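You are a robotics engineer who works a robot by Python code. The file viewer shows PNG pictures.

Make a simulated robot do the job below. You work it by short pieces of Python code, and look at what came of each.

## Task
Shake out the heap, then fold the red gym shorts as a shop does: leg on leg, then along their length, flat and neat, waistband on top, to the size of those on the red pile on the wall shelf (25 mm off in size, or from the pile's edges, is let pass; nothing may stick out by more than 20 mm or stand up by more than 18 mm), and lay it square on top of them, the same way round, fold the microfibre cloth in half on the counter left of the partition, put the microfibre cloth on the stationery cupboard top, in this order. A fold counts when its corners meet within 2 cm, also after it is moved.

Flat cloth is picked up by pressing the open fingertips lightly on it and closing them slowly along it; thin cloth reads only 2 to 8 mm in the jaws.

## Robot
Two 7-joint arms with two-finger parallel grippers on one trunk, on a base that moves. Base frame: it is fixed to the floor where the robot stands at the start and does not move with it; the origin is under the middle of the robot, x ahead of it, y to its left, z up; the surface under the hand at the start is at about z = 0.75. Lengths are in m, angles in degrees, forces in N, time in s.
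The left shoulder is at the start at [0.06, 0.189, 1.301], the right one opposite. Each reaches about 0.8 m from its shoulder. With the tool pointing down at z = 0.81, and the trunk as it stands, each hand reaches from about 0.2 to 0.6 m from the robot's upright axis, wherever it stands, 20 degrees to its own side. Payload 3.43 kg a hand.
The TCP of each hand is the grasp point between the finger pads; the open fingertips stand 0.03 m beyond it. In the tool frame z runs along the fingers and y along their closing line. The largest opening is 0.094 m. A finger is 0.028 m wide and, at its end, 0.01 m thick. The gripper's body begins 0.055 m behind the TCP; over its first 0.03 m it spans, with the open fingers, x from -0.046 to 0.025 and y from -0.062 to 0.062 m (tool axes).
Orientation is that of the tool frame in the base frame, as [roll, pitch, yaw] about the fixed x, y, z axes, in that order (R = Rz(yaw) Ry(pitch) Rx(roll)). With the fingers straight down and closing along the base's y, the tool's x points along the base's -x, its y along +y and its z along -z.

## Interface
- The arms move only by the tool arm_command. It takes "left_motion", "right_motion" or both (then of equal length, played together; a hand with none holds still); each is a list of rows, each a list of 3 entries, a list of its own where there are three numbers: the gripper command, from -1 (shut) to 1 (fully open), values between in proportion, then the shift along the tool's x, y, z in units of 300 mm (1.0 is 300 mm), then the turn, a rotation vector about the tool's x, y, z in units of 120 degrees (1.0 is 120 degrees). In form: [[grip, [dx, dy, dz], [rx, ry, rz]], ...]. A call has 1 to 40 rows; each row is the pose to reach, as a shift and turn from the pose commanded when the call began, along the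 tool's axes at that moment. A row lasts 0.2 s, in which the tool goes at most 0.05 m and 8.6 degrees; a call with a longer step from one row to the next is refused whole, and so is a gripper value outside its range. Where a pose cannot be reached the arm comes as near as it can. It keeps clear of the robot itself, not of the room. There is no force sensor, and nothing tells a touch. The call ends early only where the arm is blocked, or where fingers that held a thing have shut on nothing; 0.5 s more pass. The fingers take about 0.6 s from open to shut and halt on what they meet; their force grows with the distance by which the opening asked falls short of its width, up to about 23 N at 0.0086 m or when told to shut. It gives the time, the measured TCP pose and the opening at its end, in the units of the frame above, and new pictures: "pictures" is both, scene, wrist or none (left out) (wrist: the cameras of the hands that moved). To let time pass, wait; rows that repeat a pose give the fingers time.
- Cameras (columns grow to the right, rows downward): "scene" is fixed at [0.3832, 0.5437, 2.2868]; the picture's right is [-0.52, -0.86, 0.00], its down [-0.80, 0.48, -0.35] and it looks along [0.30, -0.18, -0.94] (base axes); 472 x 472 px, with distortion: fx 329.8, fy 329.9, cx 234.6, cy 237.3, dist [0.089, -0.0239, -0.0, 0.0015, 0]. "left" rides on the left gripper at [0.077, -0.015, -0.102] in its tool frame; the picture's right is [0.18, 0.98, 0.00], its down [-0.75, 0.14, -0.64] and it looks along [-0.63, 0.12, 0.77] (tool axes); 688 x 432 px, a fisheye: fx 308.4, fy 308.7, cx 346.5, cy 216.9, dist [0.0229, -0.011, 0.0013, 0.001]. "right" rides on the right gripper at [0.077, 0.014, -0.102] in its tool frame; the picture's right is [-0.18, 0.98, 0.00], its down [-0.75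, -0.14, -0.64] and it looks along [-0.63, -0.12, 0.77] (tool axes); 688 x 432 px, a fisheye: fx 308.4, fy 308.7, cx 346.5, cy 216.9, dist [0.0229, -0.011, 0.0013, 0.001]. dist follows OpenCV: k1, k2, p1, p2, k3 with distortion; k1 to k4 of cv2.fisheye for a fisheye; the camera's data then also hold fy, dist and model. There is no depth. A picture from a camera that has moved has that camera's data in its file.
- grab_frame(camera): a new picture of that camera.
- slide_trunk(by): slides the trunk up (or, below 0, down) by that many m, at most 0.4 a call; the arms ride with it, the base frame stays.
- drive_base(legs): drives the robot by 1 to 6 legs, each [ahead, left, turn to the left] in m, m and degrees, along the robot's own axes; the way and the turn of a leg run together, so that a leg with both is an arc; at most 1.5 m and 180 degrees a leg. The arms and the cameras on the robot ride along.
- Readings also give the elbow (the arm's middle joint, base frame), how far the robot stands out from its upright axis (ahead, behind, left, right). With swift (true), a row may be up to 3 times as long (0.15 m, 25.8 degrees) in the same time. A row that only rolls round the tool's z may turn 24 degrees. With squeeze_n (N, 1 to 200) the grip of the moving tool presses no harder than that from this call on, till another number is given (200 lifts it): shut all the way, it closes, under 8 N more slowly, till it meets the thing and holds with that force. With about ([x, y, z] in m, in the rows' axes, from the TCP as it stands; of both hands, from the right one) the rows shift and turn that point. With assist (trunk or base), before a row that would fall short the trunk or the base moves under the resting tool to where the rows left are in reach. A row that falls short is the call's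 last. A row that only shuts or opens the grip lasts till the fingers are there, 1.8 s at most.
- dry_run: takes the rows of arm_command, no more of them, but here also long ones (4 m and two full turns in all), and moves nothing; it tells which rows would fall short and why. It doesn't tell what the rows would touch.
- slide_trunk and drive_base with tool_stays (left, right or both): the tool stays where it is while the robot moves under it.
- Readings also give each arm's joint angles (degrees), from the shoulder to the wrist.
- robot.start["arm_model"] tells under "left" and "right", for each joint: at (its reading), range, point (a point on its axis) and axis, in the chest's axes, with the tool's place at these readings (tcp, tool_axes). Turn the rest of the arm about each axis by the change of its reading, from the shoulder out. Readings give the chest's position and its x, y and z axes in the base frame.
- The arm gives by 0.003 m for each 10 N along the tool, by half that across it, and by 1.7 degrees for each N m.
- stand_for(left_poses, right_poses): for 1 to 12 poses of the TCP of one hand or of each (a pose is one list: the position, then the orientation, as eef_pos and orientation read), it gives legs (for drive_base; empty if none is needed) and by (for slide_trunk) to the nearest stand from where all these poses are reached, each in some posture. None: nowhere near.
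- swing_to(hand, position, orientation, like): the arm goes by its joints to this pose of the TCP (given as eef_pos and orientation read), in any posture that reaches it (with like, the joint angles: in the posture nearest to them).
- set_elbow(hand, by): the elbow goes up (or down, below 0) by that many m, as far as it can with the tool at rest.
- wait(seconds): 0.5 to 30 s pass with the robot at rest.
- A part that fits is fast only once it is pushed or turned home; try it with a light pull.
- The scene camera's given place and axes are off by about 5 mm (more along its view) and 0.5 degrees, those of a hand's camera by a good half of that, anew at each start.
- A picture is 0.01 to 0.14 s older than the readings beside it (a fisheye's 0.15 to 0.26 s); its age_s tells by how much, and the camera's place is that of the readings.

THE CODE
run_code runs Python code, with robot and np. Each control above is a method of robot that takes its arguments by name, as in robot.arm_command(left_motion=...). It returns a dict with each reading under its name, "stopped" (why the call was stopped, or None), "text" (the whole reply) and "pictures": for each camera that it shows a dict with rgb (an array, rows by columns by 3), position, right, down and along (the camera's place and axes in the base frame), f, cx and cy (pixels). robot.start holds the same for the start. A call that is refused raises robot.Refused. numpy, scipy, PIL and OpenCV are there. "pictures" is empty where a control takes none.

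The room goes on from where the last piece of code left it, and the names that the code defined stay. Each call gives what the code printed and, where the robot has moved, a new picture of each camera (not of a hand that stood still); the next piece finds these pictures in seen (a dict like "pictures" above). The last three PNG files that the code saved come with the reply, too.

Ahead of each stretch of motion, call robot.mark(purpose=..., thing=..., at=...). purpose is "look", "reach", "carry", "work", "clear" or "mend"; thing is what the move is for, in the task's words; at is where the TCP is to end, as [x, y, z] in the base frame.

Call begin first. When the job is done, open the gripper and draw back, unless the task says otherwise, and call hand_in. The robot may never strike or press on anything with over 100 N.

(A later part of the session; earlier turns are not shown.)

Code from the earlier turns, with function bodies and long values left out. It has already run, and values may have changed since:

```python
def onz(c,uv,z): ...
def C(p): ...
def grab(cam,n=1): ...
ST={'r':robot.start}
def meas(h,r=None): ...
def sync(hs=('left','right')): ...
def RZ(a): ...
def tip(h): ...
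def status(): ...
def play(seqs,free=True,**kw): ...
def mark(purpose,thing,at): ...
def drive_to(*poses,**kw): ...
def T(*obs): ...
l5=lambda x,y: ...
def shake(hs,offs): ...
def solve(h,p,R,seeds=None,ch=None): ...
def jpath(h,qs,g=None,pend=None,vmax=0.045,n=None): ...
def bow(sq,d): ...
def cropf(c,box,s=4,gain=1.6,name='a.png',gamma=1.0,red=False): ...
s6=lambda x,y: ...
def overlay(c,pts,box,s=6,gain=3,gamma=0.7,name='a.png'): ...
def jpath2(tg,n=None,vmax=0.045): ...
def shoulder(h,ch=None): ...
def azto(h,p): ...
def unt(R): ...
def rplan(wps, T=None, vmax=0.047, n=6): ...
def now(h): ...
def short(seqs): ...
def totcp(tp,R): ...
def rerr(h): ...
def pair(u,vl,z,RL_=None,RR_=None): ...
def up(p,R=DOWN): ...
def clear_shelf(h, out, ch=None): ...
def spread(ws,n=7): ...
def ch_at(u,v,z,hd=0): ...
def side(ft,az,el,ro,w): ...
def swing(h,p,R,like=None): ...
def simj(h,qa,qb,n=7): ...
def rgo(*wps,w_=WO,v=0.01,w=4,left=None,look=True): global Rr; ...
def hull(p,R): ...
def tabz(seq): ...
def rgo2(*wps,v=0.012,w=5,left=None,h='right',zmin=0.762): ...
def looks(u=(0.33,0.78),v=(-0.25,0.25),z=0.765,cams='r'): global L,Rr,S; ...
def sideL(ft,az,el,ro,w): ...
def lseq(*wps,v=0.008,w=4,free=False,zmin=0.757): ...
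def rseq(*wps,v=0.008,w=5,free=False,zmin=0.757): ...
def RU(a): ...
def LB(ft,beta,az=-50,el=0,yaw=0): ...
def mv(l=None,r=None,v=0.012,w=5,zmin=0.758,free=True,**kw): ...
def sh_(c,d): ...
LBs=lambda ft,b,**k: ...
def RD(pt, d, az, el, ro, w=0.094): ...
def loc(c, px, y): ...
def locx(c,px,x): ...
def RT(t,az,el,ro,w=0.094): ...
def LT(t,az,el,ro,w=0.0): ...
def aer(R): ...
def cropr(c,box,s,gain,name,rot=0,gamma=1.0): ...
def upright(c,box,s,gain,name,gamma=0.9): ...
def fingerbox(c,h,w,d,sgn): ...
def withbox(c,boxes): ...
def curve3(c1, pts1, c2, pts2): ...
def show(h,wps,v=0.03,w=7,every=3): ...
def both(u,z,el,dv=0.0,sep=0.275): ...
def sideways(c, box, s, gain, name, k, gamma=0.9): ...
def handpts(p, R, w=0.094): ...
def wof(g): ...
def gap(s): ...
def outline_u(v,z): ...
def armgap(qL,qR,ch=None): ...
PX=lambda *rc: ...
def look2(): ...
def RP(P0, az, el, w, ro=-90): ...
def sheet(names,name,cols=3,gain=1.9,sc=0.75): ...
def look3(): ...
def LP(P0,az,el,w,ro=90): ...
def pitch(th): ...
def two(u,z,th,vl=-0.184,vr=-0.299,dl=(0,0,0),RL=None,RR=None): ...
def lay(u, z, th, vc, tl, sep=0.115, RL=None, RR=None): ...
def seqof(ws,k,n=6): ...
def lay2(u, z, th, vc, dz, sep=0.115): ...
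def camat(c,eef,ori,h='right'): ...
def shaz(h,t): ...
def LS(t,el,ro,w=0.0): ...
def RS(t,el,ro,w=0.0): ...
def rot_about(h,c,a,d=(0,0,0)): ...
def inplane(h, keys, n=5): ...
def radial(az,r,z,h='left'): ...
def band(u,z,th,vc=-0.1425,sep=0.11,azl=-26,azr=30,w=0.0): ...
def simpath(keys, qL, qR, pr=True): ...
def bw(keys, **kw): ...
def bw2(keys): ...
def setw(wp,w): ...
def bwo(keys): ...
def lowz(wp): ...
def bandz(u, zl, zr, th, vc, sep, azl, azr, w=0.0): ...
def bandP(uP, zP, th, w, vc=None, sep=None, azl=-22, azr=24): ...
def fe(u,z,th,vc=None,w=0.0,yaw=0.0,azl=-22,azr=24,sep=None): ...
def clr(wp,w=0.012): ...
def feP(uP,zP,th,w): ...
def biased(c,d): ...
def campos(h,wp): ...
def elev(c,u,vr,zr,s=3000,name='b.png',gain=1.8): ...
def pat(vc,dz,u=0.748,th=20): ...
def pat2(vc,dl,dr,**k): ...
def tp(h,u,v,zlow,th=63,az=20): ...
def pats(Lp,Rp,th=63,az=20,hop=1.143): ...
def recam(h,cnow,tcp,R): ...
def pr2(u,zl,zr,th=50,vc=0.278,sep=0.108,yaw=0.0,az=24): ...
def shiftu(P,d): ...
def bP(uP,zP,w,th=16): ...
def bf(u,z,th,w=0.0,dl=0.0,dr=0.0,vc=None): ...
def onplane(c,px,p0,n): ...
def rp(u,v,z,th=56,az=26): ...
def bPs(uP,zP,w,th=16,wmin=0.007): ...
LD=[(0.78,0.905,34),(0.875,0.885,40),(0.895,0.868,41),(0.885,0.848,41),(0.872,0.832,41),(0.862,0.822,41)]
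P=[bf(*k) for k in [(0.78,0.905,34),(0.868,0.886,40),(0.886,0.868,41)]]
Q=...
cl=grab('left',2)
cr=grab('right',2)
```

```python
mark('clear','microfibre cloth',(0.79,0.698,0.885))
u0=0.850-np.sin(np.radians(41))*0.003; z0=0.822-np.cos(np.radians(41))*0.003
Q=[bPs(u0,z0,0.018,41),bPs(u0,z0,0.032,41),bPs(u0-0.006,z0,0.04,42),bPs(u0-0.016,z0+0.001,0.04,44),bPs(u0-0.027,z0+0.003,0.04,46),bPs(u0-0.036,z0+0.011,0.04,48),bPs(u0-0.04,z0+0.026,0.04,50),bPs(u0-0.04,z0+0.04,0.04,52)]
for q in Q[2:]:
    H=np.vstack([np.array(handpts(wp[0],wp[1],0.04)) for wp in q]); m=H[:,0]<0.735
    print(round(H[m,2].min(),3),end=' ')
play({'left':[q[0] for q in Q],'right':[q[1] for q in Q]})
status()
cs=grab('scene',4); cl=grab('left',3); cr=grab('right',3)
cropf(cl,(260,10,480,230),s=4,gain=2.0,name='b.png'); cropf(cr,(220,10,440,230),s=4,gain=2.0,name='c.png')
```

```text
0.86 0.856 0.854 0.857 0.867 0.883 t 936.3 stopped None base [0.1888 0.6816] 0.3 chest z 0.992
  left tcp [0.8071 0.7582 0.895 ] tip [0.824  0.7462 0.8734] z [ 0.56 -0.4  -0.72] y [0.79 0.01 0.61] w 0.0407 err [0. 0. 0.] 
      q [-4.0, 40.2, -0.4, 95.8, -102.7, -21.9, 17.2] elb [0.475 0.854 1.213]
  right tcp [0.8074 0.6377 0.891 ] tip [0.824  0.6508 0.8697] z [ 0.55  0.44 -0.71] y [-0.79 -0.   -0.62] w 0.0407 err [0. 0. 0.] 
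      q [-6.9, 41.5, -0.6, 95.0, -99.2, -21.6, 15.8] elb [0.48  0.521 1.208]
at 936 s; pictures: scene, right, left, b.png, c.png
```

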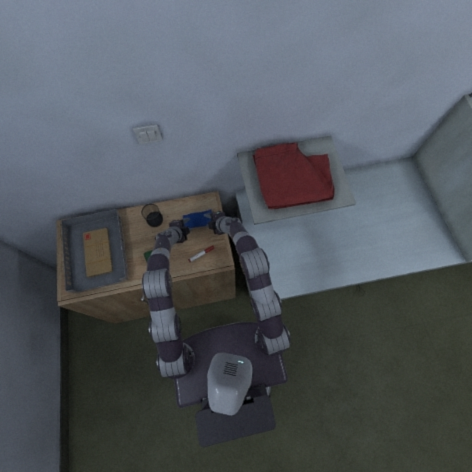

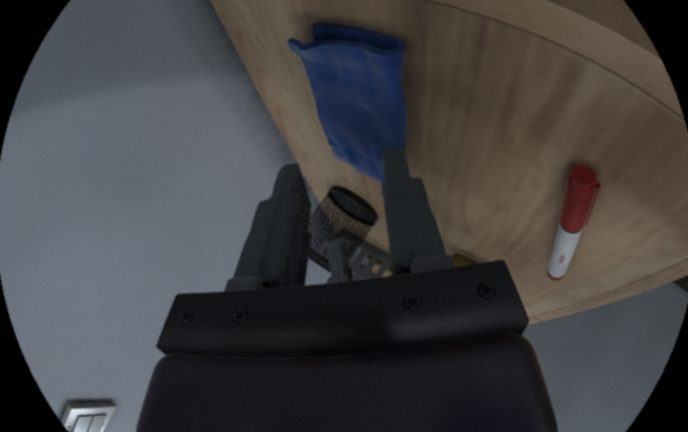

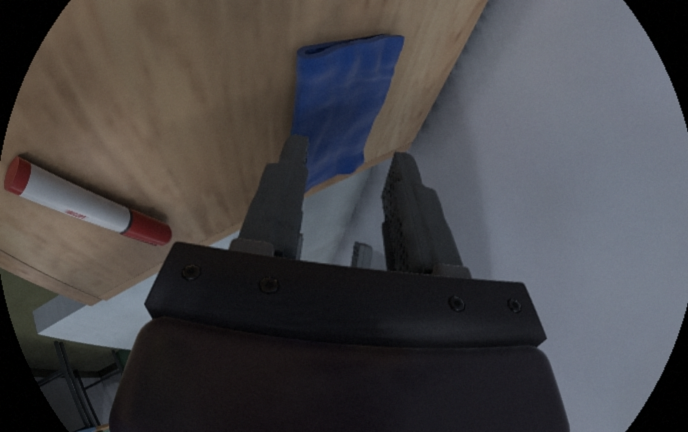

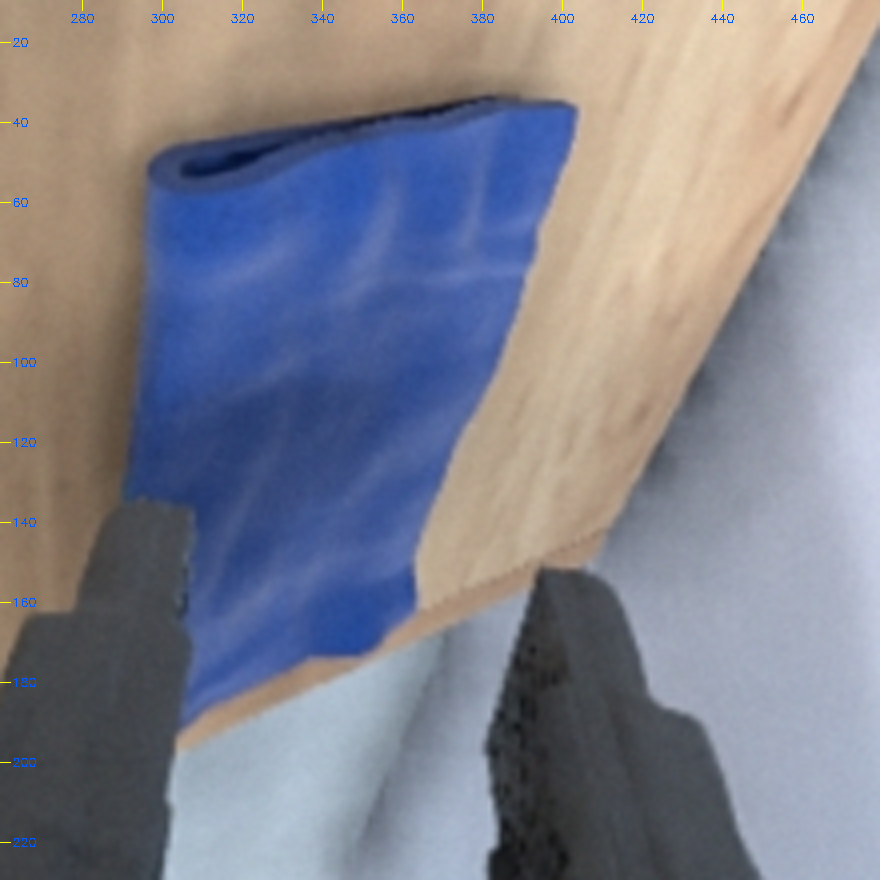

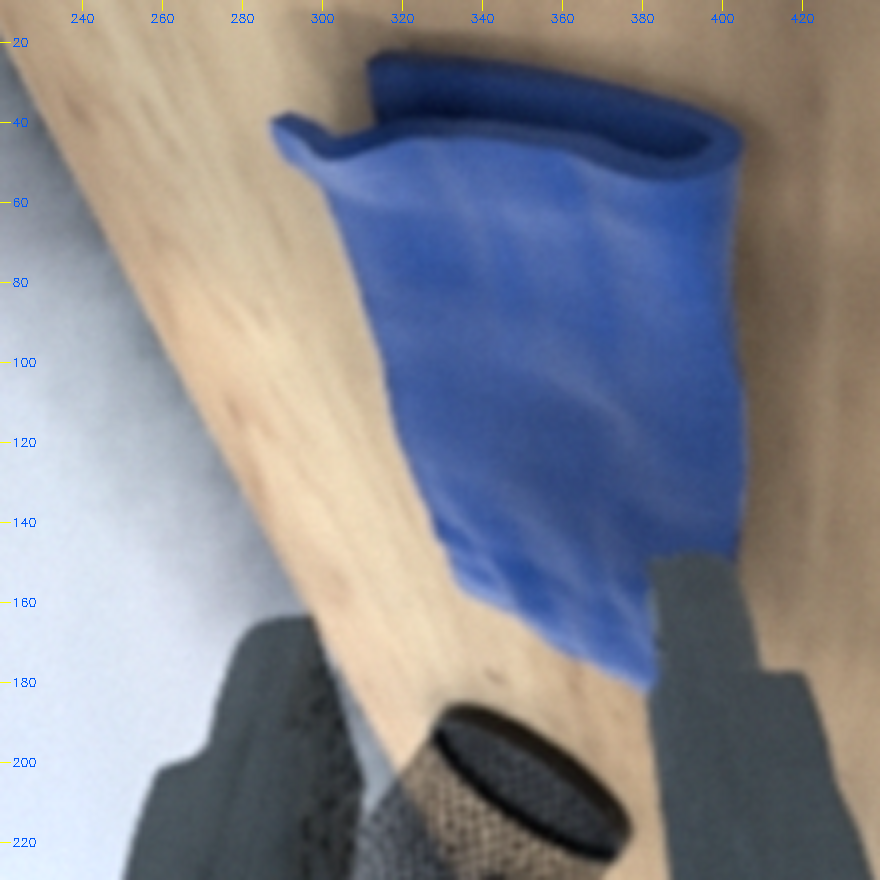

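```python
print('R top',T((cr,(289.5,39.5)),(cl,(362.5,162))))
print('L top',T((cl,(402,36)),(cr,(335,157))))
for z in (0.800,0.803):
    l=C(onz(cr,(313,24),z))[0]; print(z,np.round(l,4),[ (round(zz-z,3),np.round(C(onz(cr,(289.5,39.5),zz))[0]-l,4),round(np.linalg.norm(C(onz(cr,(289.5,39.5),zz))[0]-l),4)) for zz in (z+0.011,z+0.014,z+0.017,z+0.02)])
l=C(onz(cl,(387,33.5),0.807))[0]; print(l,[ (round(zz-0.807,3),np.round(C(onz(cl,(402,36),zz))[0]-l,4)) for zz in (0.813,0.816,0.819)])
print('fold R end',C(onz(cr,(404,44),0.806)),'fold L end',C(onz(cl,(297,51),0.811)))
```

```text
R top (array([0.9028, 0.6297, 0.815 ]), [0.0029, 0.0029])
L top (array([0.9014, 0.7703, 0.8112]), [0.0018, 0.0018])
0.8 [0.8895 0.6239 0.8   ] [(0.011, array([0.0136, 0.0074, 0.011 ]), np.float64(0.019)), (0.014, array([0.0099, 0.0046, 0.014 ]), np.float64(0.0178)), (0.017, array([0.0063, 0.0019, 0.017 ]), np.float64(0.0182)), (0.02, array([ 0.0026, -0.0009,  0.02  ]), np.float64(0.0202))]
0.803 [0.8864 0.6215 0.803 ] [(0.011, array([0.013, 0.007, 0.011]), np.float64(0.0184)), (0.014, array([0.0093, 0.0042, 0.014 ]), np.float64(0.0173)), (0.017, array([0.0056, 0.0015, 0.017 ]), np.float64(0.018)), (0.02, array([ 0.002 , -0.0013,  0.02  ]), np.float64(0.0201))]
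[0.8942 0.7699 0.807 ] [(0.006, array([0.0079, 0.0008, 0.006 ])), (0.009, array([0.0043, 0.0032, 0.009 ])), (0.012, array([0.0007, 0.0056, 0.012 ]))]
fold R end [[0.8238 0.6194 0.806 ]] fold L end [[0.8273 0.7732 0.811 ]]
at 936 s; pictures: none, as the robot has not moved
```

```python
r_prev=cr
sync()
def rp(u,v,z,th=56,az=16):   # lowest finger corner at (u, z), tip centre at v
    wp=tp('right',u,v,z,th,az); return (wp[0]+np.array([u-lowz(wp)[0],0,0]),wp[1],wp[2])
def lp(u,v,z,th=54,az=26):
    wp=tp('left',u,v,z,th,az); return (wp[0]+np.array([u-lowz(wp)[0],0,0]),wp[1],wp[2])
Lw=[lp(0.85,0.72,0.835),lp(0.858,0.712,0.809)]; Rw=[rp(0.905,0.636,0.835),rp(0.912,0.634,0.806)]
sh=np.array([-0.061,-0.04,0])
show('left',[(w[0]+sh,w[1],w[2]) for w in Lw]); show('right',[(w[0]+sh,w[1],w[2]) for w in Rw])
for w in (Lw[1],Rw[1]):
    H=np.array(handpts(w[0],w[1],0.0)); print(np.round(w[0]+w[1][:,2]*0.03,3),'wrist',np.round(w[0]-w[1][:,2]*0.205,3),'v range',H[:,1].min().round(3),H[:,1].max().round(3), 'cup dist',np.min(np.linalg.norm(H[:,:2]-[0.91,0.905],axis=1)).round(3))
```

```text
left rows 4 short []
0 [ -6.  39.   1.  97. -99. -21.  15.] err 0.000 0.0 elb [0.47 0.85 1.22] wr [0.68 0.82 1.04]
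3 [-13.  42.   8.  92. -82. -18.   2.] err 0.000 0.0 elb [0.49 0.82 1.18] wr [0.68 0.78 0.99]
shelf 0.298
right rows 4 short []
0 [  -5.   43.   -2.   94. -107.  -21.   23.] err 0.000 0.0 elb [0.49 0.52 1.2 ] wr [0.7  0.54 1.04]
3 [  -4.   53.   -5.   87. -126.  -17.   41.] err 0.000 0.0 elb [0.51 0.51 1.17] wr [0.73 0.53 1.  ]
shelf 0.064
[0.862 0.712 0.82 ] wrist [0.738 0.815 0.991] v range 0.699 0.874 cup dist 0.076
[0.918 0.634 0.815] wrist [0.792 0.569 1.002] v range 0.495 0.655 cup dist 0.25
at 936 s; pictures: scene
```

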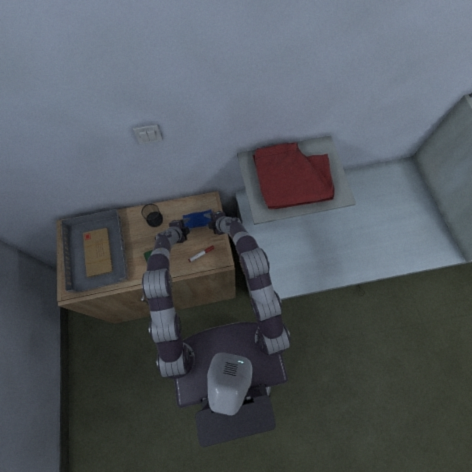

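```python
mark('mend','microfibre cloth: curled corner',(0.895,0.63,0.865))
drive_to((0.248,0.72,0),tool_stays='both')
sync()
mv(l=[lp(0.855,0.714,0.836)],r=[rp(0.905,0.636,0.838)],v=0.02,w=6,zmin=0.758)
status()
cl=grab('left',3); cr=grab('right',3)
cropf(cr,(290,50,510,250),s=4.5,gain=2.0,name='c.png'); cropf(cl,(250,20,470,240),s=4,gain=2.0,name='b.png')
```

```text
w 0.0 0.0 qL [-12.0, 40.2, 3.6, 96.3, -89.5, -18.3, 9.9] qR [-5.0, 50.0, -8.0, 89.5, -134.4, -18.5, 50.0] tabz 0.863
t 939.9 stopped None base [0.244  0.7177] 0.2 chest z 0.992
  left tcp [0.8435 0.7267 0.8683] tip [0.8594 0.7136 0.8465] z [ 0.53 -0.43 -0.73] y [0.81 0.   0.59] w 0.0 err [0. 0. 0.] 
      q [-12.0, 40.2, 3.6, 96.3, -89.5, -18.3, 9.9] elb [0.537 0.857 1.204]
  right tcp [0.8943 0.6275 0.8708] tip [0.9105 0.6358 0.8469] z [ 0.54  0.27 -0.8 ] y [-0.83 -0.   -0.56] w 0.0 err [0. 0. 0.] 
      q [-5.0, 50.0, -8.0, 89.5, -134.4, -18.5, 50.0] elb [0.557 0.551 1.189]
at 940 s; pictures: scene, right, left, c.png, b.png
```

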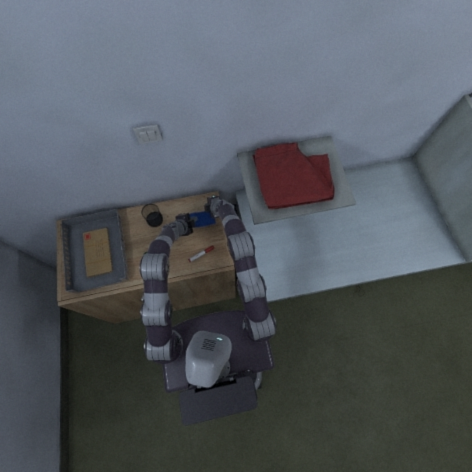

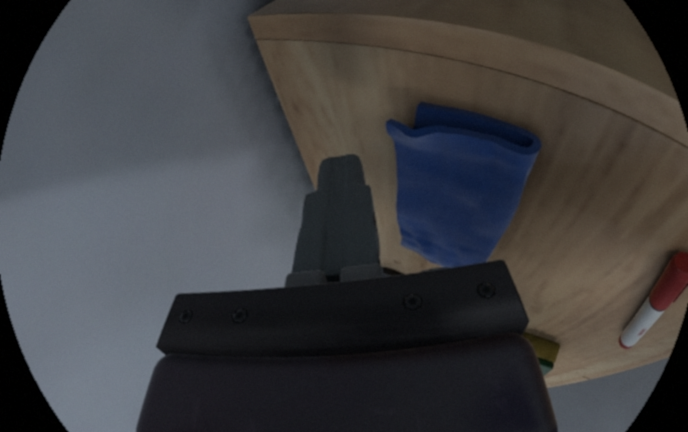

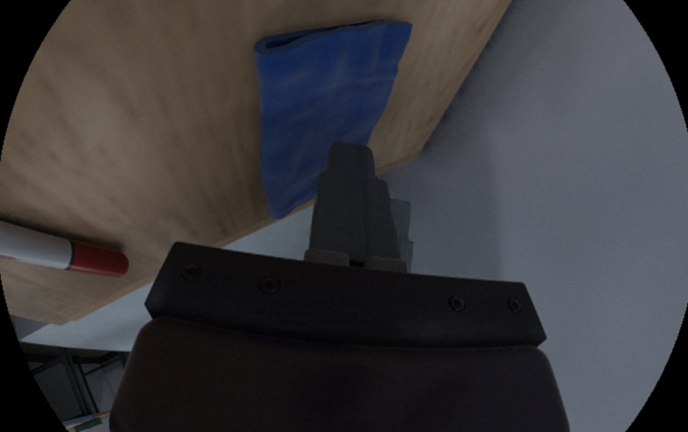

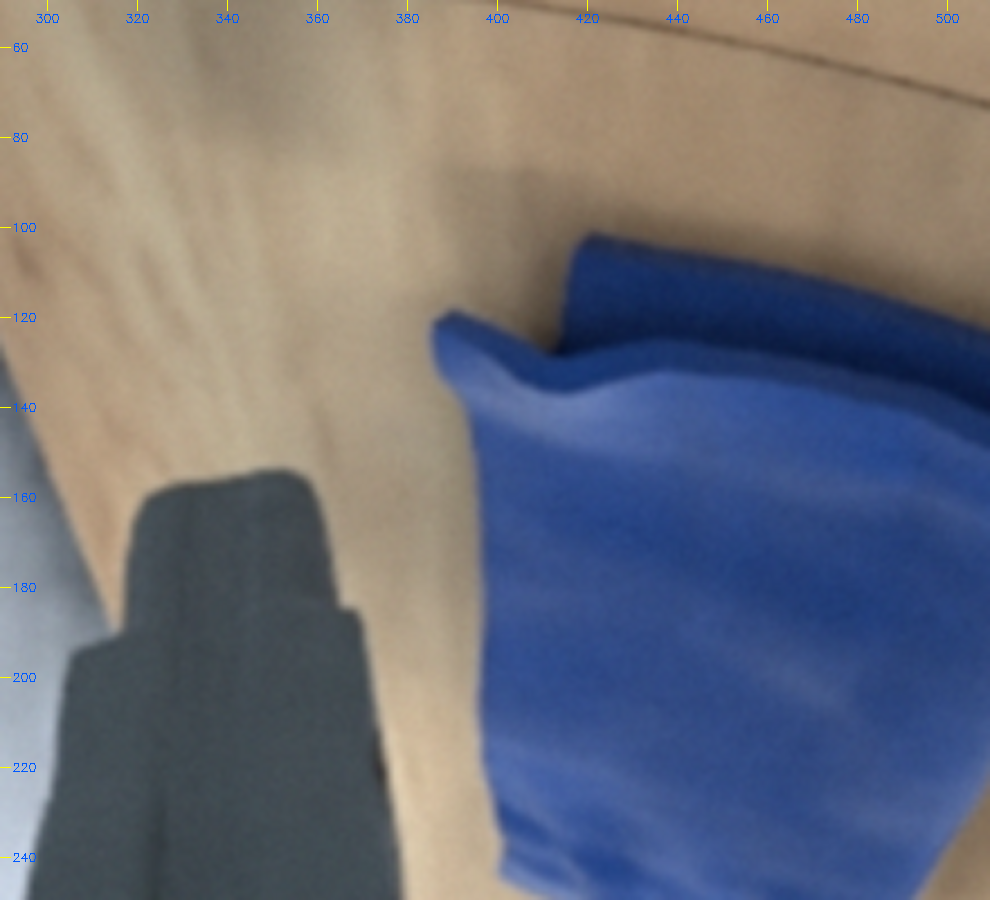

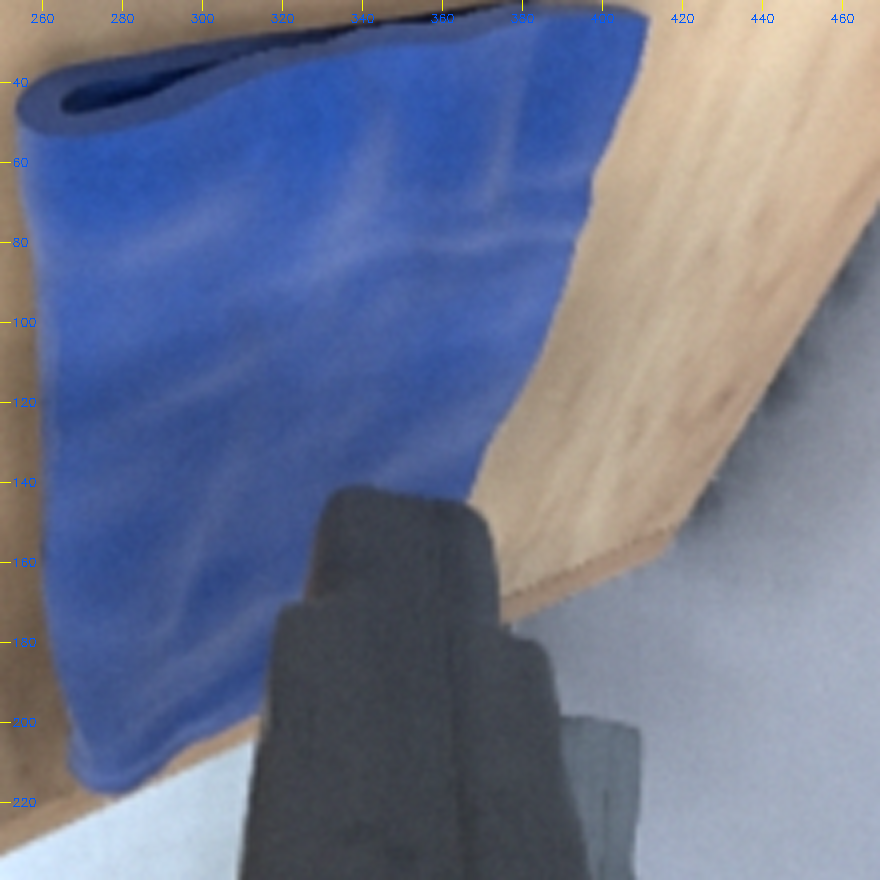

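```python
a=T((r_prev,(289.5,39.3)),(cr,(388.3,120.3))); b=T((r_prev,(313.2,24.2)),(cr,(419.5,103.3)))
ap=T((r_prev,(303.5,46.5)),(cr,(413,133))); va=T((r_prev,(324,41.5)),(cr,(438,128.5)))
print('top',a,'low',b,'gap',a[0]-b[0],np.linalg.norm(a[0]-b[0])); print('apex',ap,'valley',va)
print('wood corner',T((r_prev,(405,44)),(cr,(541,143))))
```

```text
top (array([0.9059, 0.6333, 0.8087]), [0.0001, 0.0001]) low (array([0.8919, 0.6259, 0.7974]), [0.0001, 0.0001]) gap [0.014  0.0074 0.0113] 0.019439281378484587
apex (array([0.8888, 0.6323, 0.8142]), [0.0002, 0.0002]) valley (array([0.8777, 0.6312, 0.8069]), [0.0002, 0.0002])
wood corner (array([0.8255, 0.6233, 0.802 ]), [0.0008, 0.0008])
at 940 s; pictures: none, as the robot has not moved
```

```python
mark('mend','microfibre cloth: curled corner',(0.905,0.632,0.84))
Lq=[lp(0.853,0.714,0.824),lp(0.852,0.714,0.813),lp(0.852,0.714,0.8075),lp(0.852,0.714,0.807)]
Rq=[rp(0.914,0.639,0.832),rp(0.920,0.640,0.823),rp(0.921,0.640,0.814),rp(0.920,0.640,0.809)]
play({'left':Lq,'right':Rq})
status(); print(ST['err'])
cl=grab('left',2); cr=grab('right',3)
cropf(cr,(290,70,510,270),s=4.5,gain=2.0,name='c.png')
```

```text
t 941.2 stopped None base [0.244  0.7177] 0.2 chest z 0.992
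  left tcp [0.8411 0.7278 0.8403] tip [0.8569 0.7147 0.8185] z [ 0.53 -0.44 -0.73] y [ 0.81 -0.    0.59] w 0.0 err [0. 0. 0.] 
      q [-11.8, 40.9, 8.7, 94.1, -79.4, -19.1, -1.3] elb [0.547 0.857 1.189]
  right tcp [0.9104 0.6323 0.8411] tip [0.9265 0.6405 0.8172] z [ 0.54  0.27 -0.8 ] y [-0.83 -0.   -0.56] w 0.0 err [0. 0. 0.] 
      q [-5.4, 55.6, -7.5, 84.1, -133.7, -18.0, 49.6] elb [0.576 0.555 1.162]
{'left': array([0.0005, 0.0007, 0.0006]), 'right': array([ 0.0004,  0.0005, -0.0006])}
at 941 s; pictures: scene, right, left, c.png
```

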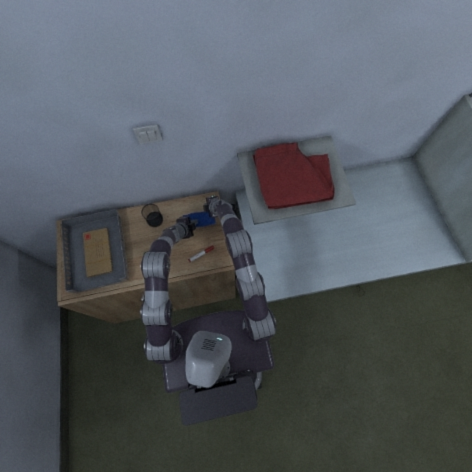

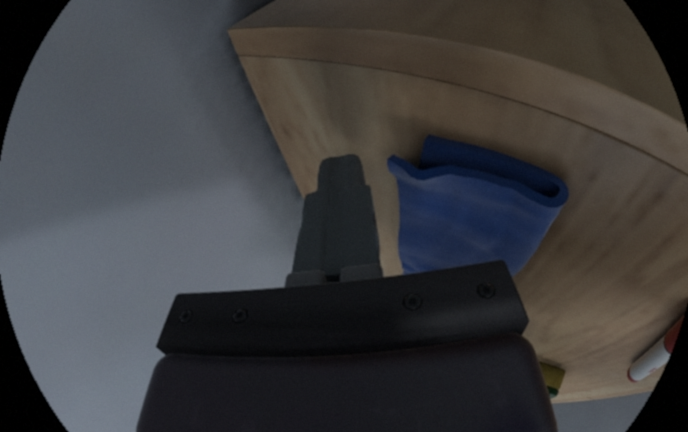

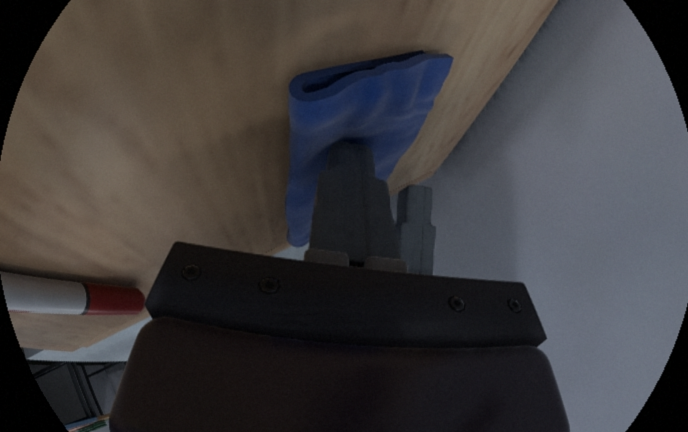

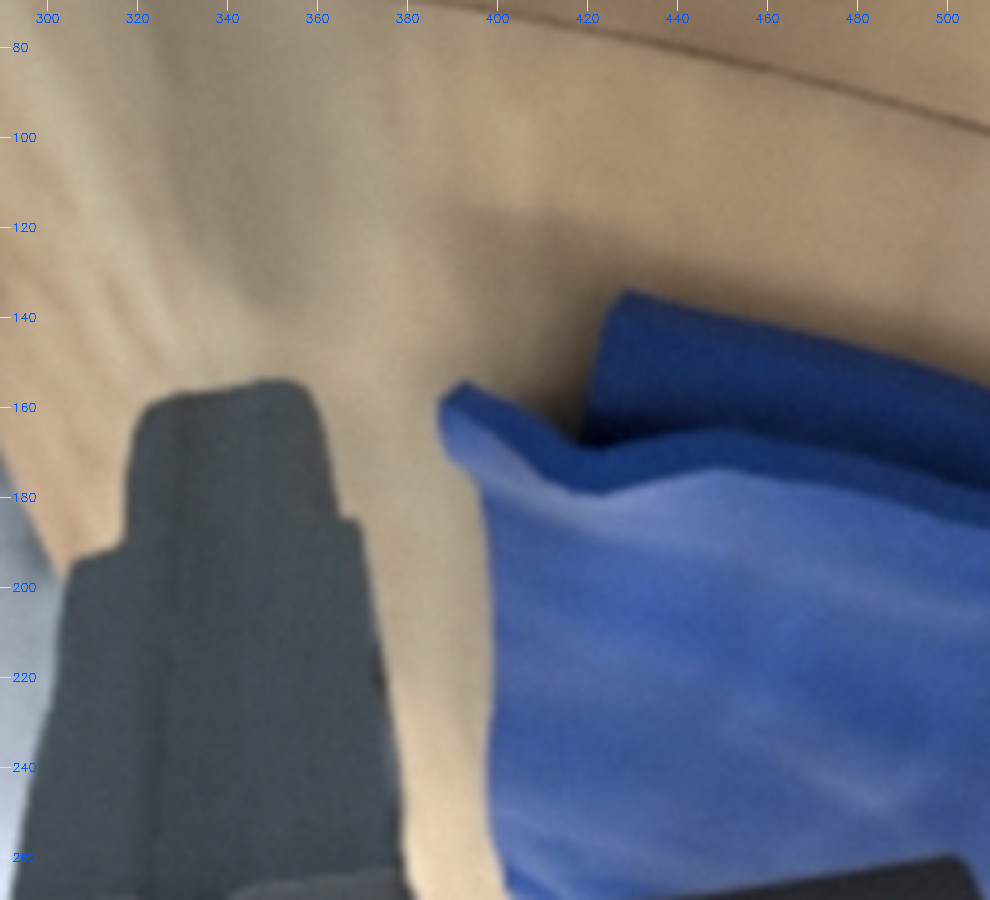

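```python
mark('mend','microfibre cloth: curled corner',(0.884,0.632,0.833))
Rq=[rp(0.914,0.639,0.805),rp(0.908,0.638,0.802),rp(0.901,0.638,0.801),rp(0.894,0.638,0.801)]
play({'left':[lp(0.852,0.714,0.806)]*4,'right':Rq})
status(); print(ST['err'])
cl=grab('left',2); cr=grab('right',3)
cropf(cr,(290,70,510,270),s=4.5,gain=2.0,name='c.png')
```

```text
t 942.5 stopped None base [0.244  0.7177] 0.2 chest z 0.992
  left tcp [0.8401 0.7273 0.839 ] tip [0.856  0.7141 0.8172] z [ 0.53 -0.44 -0.73] y [ 0.81 -0.    0.59] w 0.0 err [0. 0. 0.] 
      q [-11.9, 40.8, 9.2, 94.0, -78.3, -19.1, -2.4] elb [0.547 0.856 1.188]
  right tcp [0.8841 0.6297 0.8342] tip [0.9002 0.638  0.8103] z [ 0.54  0.27 -0.8 ] y [-0.83 -0.   -0.56] w 0.0 err [0. 0. 0.] 
      q [-5.4, 50.2, -3.0, 90.5, -118.0, -14.6, 33.3] elb [0.565 0.555 1.176]
{'left': array([-0.0005,  0.0001,  0.0003]), 'right': array([0.0001, 0.    , 0.0005])}
at 942 s; pictures: scene, right, c.png
```

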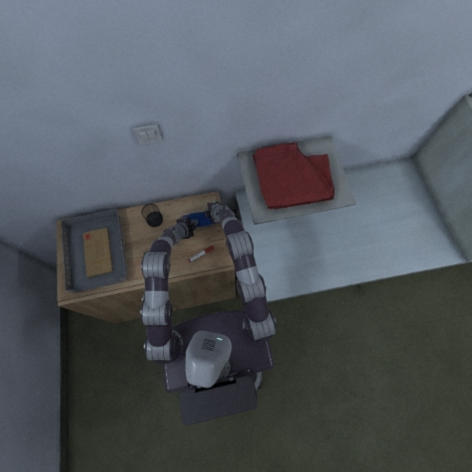

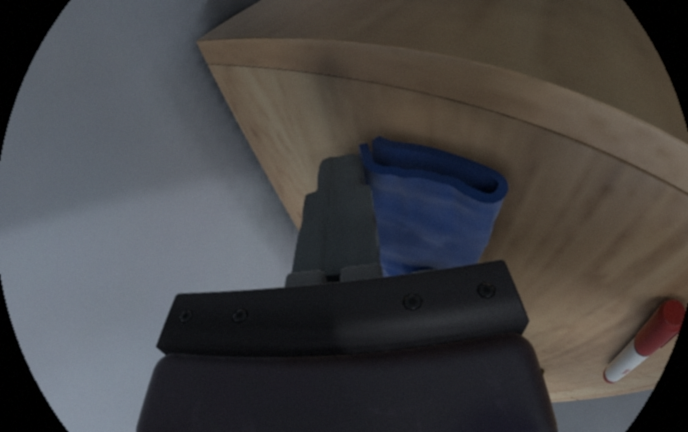

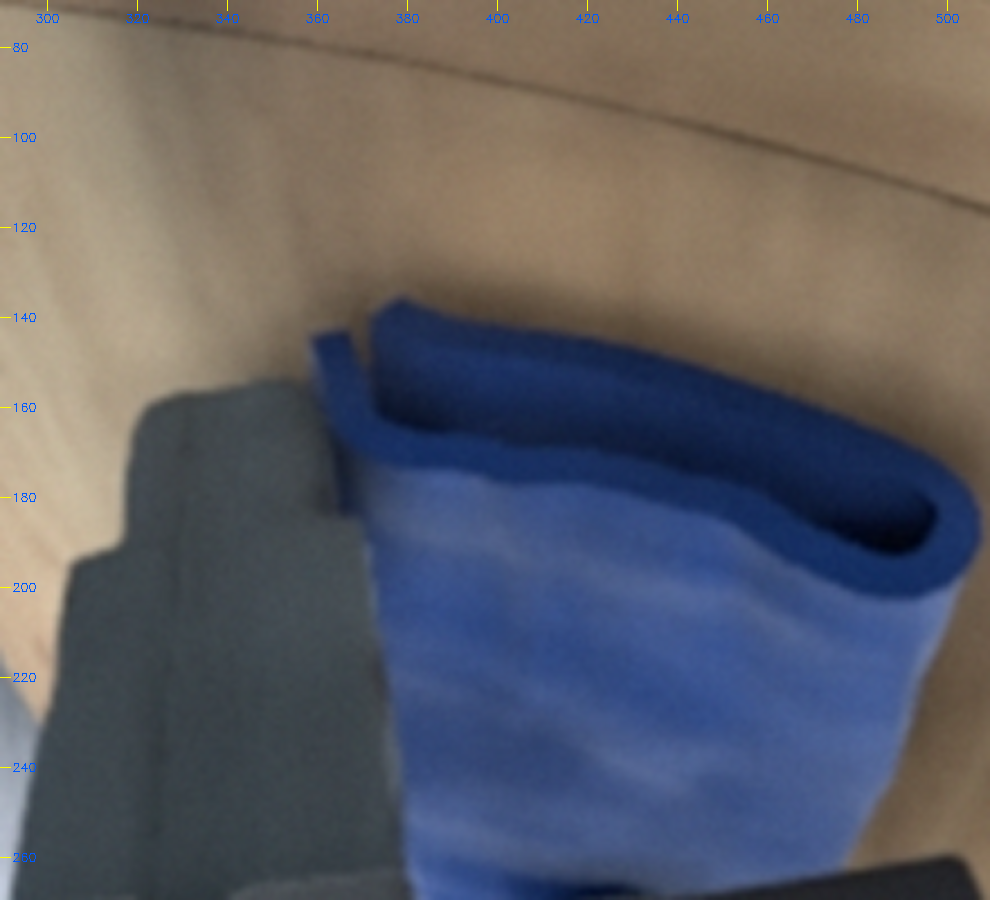

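```python
print('low',C(onz(cr,(376,138),0.7975)),'fold',C(onz(cr,(507,187),0.802)),'top',C(onz(cr,(363,143.5),0.800)))
Rq=[rp(0.890,0.638,0.801),rp(0.890,0.638,0.801),rp(0.890,0.638,0.801),rp(0.898,0.638,0.802),rp(0.908,0.638,0.805),rp(0.918,0.639,0.812)]
play({'right':Rq[:3]})
cr=grab('right',2); cropf(cr,(290,70,510,270),s=4.5,gain=2.0,name='b.png')
play({'right':Rq[3:]})
status()
cr=grab('right',3); r_a=cr
cropf(cr,(340,70,580,270),s=4.2,gain=2.0,name='c.png')
```

```text
low [[0.8883 0.6251 0.7975]] fold [[0.8254 0.6246 0.802 ]] top [[0.8945 0.6285 0.8   ]]
t 944.1 stopped None base [0.244  0.7177] 0.2 chest z 0.992
  left tcp [0.84   0.7273 0.8391] tip [0.8559 0.7142 0.8173] z [ 0.53 -0.44 -0.73] y [ 0.81 -0.    0.59] w 0.0 err [-0.0001  0.0001  0.0001] 
      q [-11.9, 40.7, 9.3, 94.0, -78.3, -19.1, -2.4] elb [0.547 0.856 1.188]
  right tcp [0.9077 0.6309 0.8451] tip [0.9237 0.6391 0.8211] z [ 0.53  0.28 -0.8 ] y [-0.83 -0.   -0.56] w 0.0 err [0. 0. 0.] 
      q [-5.3, 54.8, -7.5, 84.9, -134.0, -18.3, 49.9] elb [0.573 0.554 1.166]
at 944 s; pictures: scene, right, b.png, c.png
```

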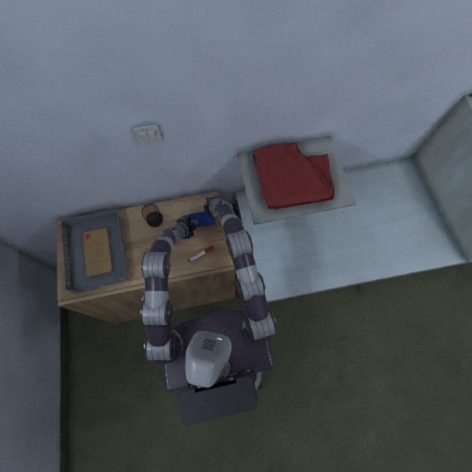

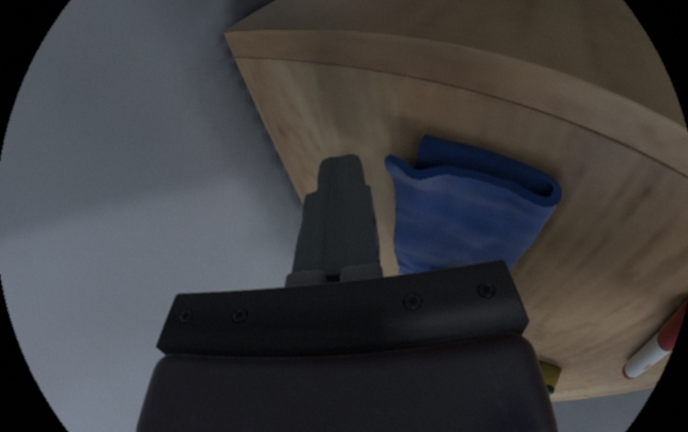

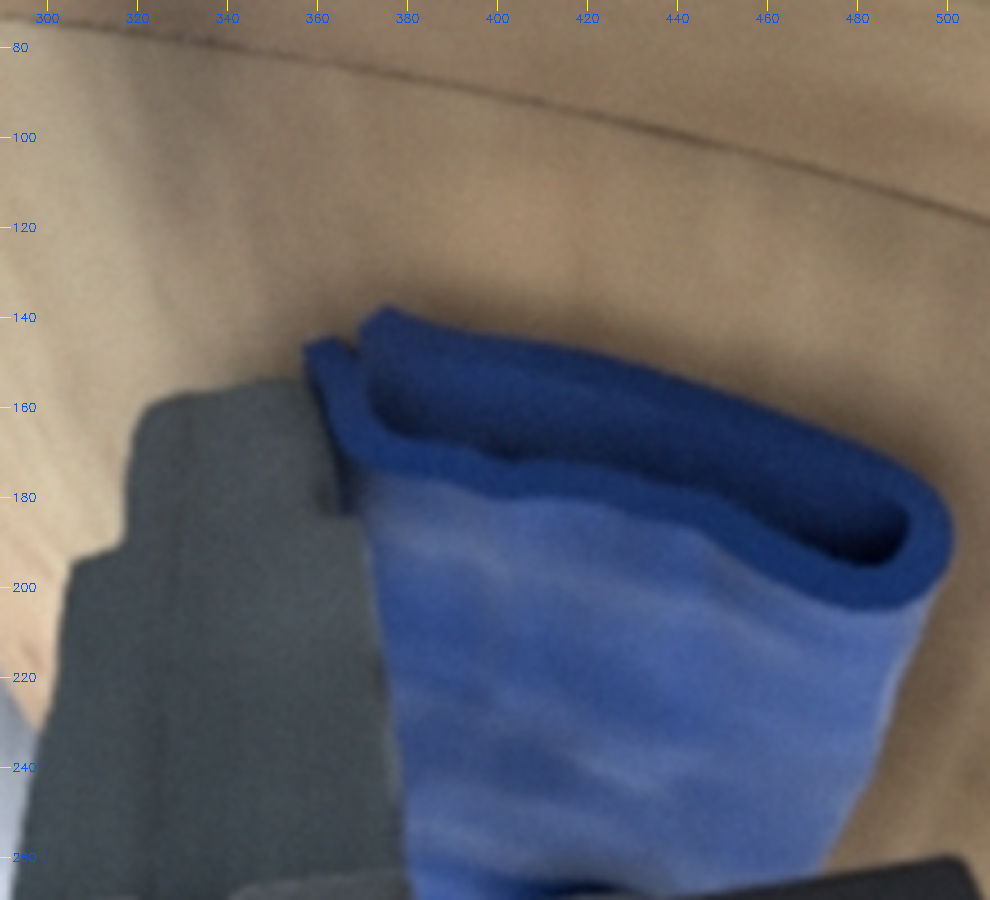

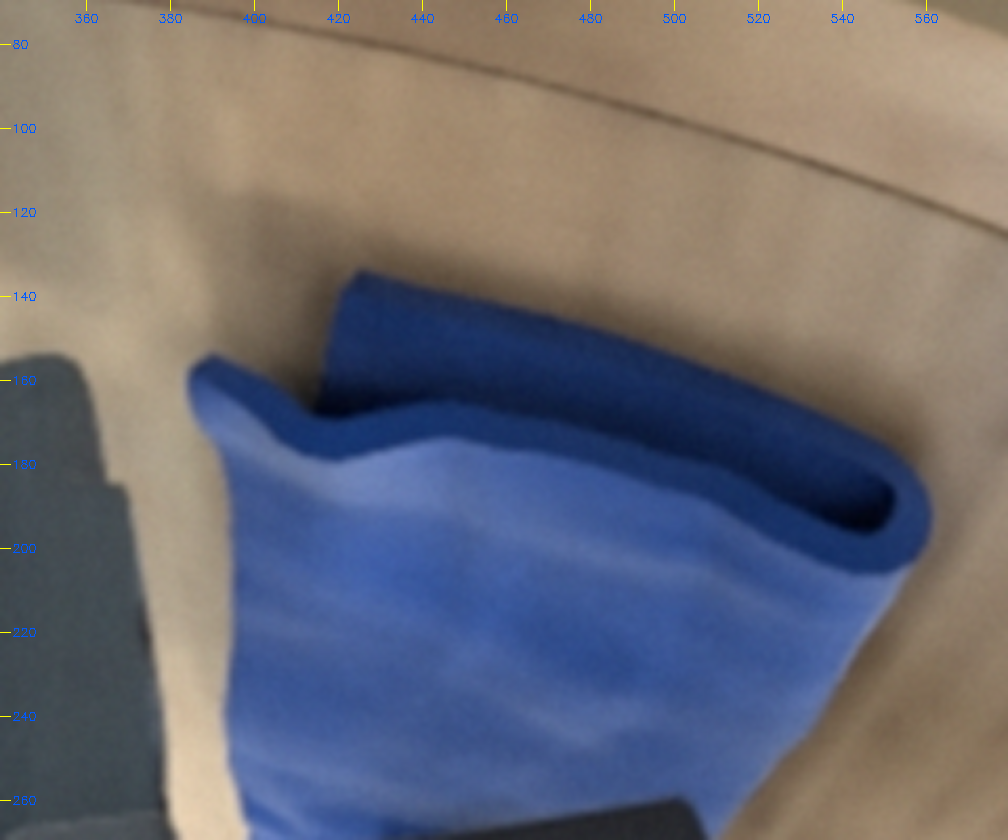

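```python
mark('mend','microfibre cloth: shift the top layer',(0.82,0.632,0.838))
Rq=[rp(0.912,0.639,0.826),rp(0.89,0.639,0.832),rp(0.865,0.639,0.829),rp(0.846,0.639,0.821),rp(0.841,0.639,0.813),rp(0.841,0.639,0.807),rp(0.840,0.639,0.8045)]
play({'right':Rq}); print(ST['err'])
cr=grab('right',2); cropf(cr,(200,70,440,270),s=4.2,gain=2.0,name='b.png')
Rq=[rp(0.836,0.639,0.804),rp(0.832,0.639,0.8035),rp(0.828,0.639,0.803)]
play({'right':Rq}); print(ST['err'])
cr=grab('right',2); cropf(cr,(200,70,440,270),s=4.2,gain=2.0,name='c.png')
status()
```

```text
{'right': array([ 0.0005,  0.0002, -0.0007])}
{'right': array([-0.0001,  0.0001, -0.0006])}
t 947.4 stopped None base [0.244  0.7177] 0.2 chest z 0.992
  left tcp [0.8399 0.7273 0.8391] tip [0.8558 0.7141 0.8173] z [ 0.53 -0.44 -0.73] y [ 0.81 -0.    0.59] w 0.0 err [-0.0002  0.      0.0001] 
      q [-11.9, 40.8, 9.2, 94.0, -78.4, -19.1, -2.3] elb [0.547 0.856 1.188]
  right tcp [0.8179 0.6308 0.8351] tip [0.8342 0.6393 0.8113] z [ 0.54  0.28 -0.79] y [-0.83  0.   -0.56] w 0.0 err [0. 0. 0.] 
      q [-6.3, 30.7, 19.1, 96.6, -80.5, -12.9, -4.4] elb [0.527 0.554 1.205]
at 947 s; pictures: scene, right, b.png, c.png
```

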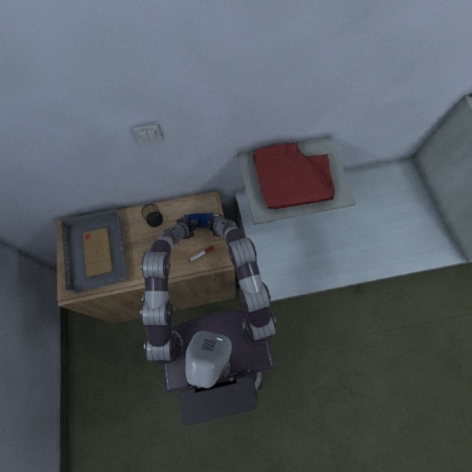

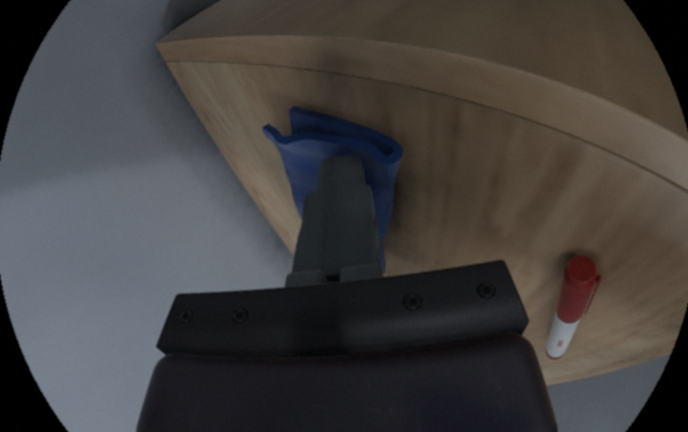

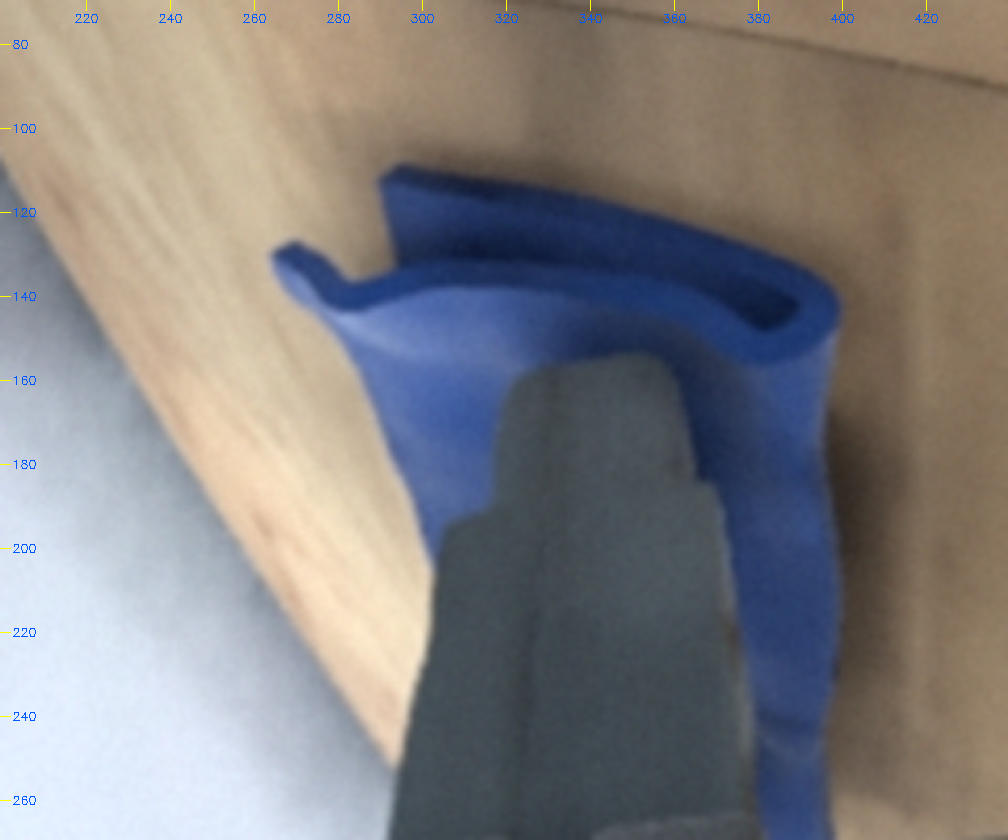

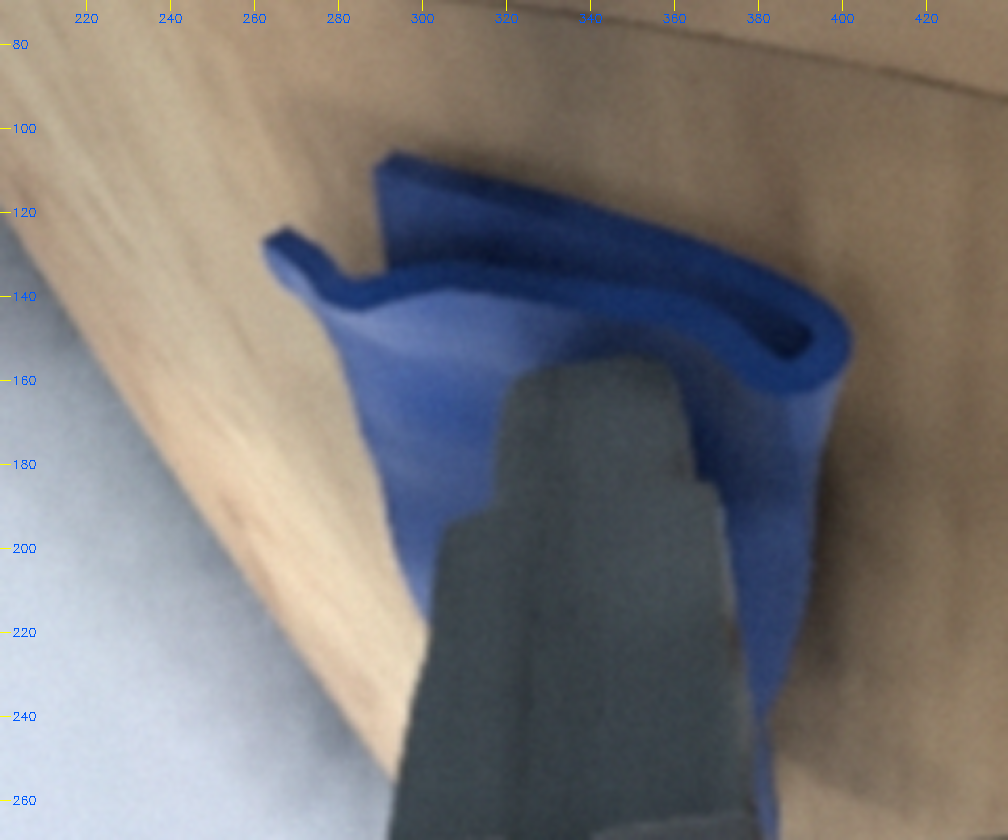

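```python
def rv(u,v,zlow,th,az,w,yaw=0.0):  # jaw centre tip at (u,v), lowest corner at zlow
    wp=band(u,0.9,th,vc=v,sep=0.0,azl=-az,azr=az,w=w)[1]
    t=np.array([u,v,0.9]); Rz=RZ(yaw); wp=(t+Rz@(wp[0]-t),Rz@wp[1],wp[2])
    return (wp[0]+np.array([0,0,zlow-lowz(wp)[2]]),wp[1],wp[2])
Rw=[rp(0.829,0.639,0.815),rv(0.828,0.639,0.83,68,17,0.02),rv(0.823,0.639,0.822,82,10,0.03)]
show('right',Rw)
H=np.array(handpts(Rw[-1][0],Rw[-1][1],0.03)); pl,Rl=meas('left'); HL=np.array(handpts(pl,Rl,0.0))
print('hand gap',np.min(np.linalg.norm(H[:,None]-HL[None],axis=2)))
```

```text
right rows 6 short ['row 6 (row 6: joint 3, 5 at its end (1 is at the shoulder); short by 0.004 m and 3.0 degrees; another posture of the arm reaches the last pose; with a']
0 [ -6.  32.  15.  98. -85. -13.   1.] err 0.000 0.0 elb [0.53 0.55 1.21] wr [0.71 0.57 1.01]
3 [  -6.   43.   -5.   93. -158.  -34.   77.] err 0.000 0.0 elb [0.54 0.56 1.21] wr [0.76 0.58 1.06]
5 [  -7.   51.  -12.   89. -162.  -43.   83.] err 0.002 3.3 elb [0.55 0.56 1.19] wr [0.79 0.59 1.05]
shelf 0.106
hand gap 0.04108101157333271
at 947 s; pictures: scene
```

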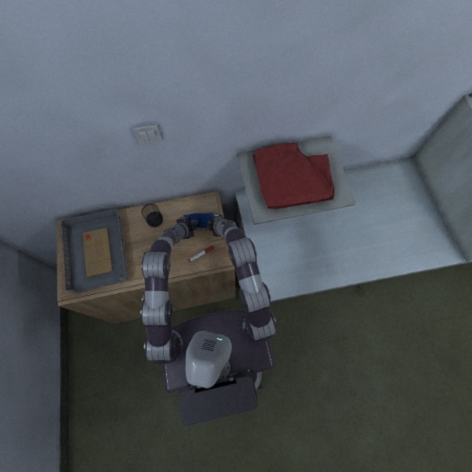

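```python
Rw=[rp(0.829,0.639,0.815),rv(0.828,0.639,0.83,68,18,0.02),rv(0.823,0.639,0.822,82,18,0.03)]
Lw=[lp(0.852,0.714,0.82),lp(0.845,0.73,0.845),lp(0.835,0.75,0.86)]
mark('mend','microfibre cloth: shift the top layer',(0.82,0.63,0.857))
mv(l=Lw,r=Rw,v=0.012,w=6,zmin=0.758)
status()
cl=grab('left',3); cr=grab('right',3)
cropf(cr,(190,50,430,270),s=4,gain=2.0,name='c.png'); cropf(cl,(250,20,490,240),s=4,gain=2.0,name='b.png')
```

```text
w 0.0 0.0289 qL [-7.3, 33.8, 4.0, 102.6, -91.9, -22.0, 8.7] qR [-4.4, 51.6, -12.0, 88.0, -155.7, -45.7, 77.2] tabz 0.838
t 949.3 stopped None base [0.244  0.7177] 0.2 chest z 0.992
  left tcp [0.8231 0.7629 0.8921] tip [0.8389 0.7496 0.8704] z [ 0.53 -0.44 -0.72] y [0.81 0.   0.59] w 0.0 err [0. 0. 0.] 
      q [-7.3, 33.8, 4.0, 102.6, -91.9, -22.0, 8.7] elb [0.516 0.88  1.228]
  right tcp [0.8195 0.6295 0.8589] tip [0.8234 0.6386 0.8306] z [ 0.13  0.31 -0.94] y [-0.99  0.   -0.14] w 0.0289 err [0. 0. 0.] 
      q [-4.4, 51.6, -12.0, 88.0, -155.7, -45.7, 77.2] elb [0.556 0.549 1.191]
at 949 s; pictures: scene, right, left, c.png, b.png
```

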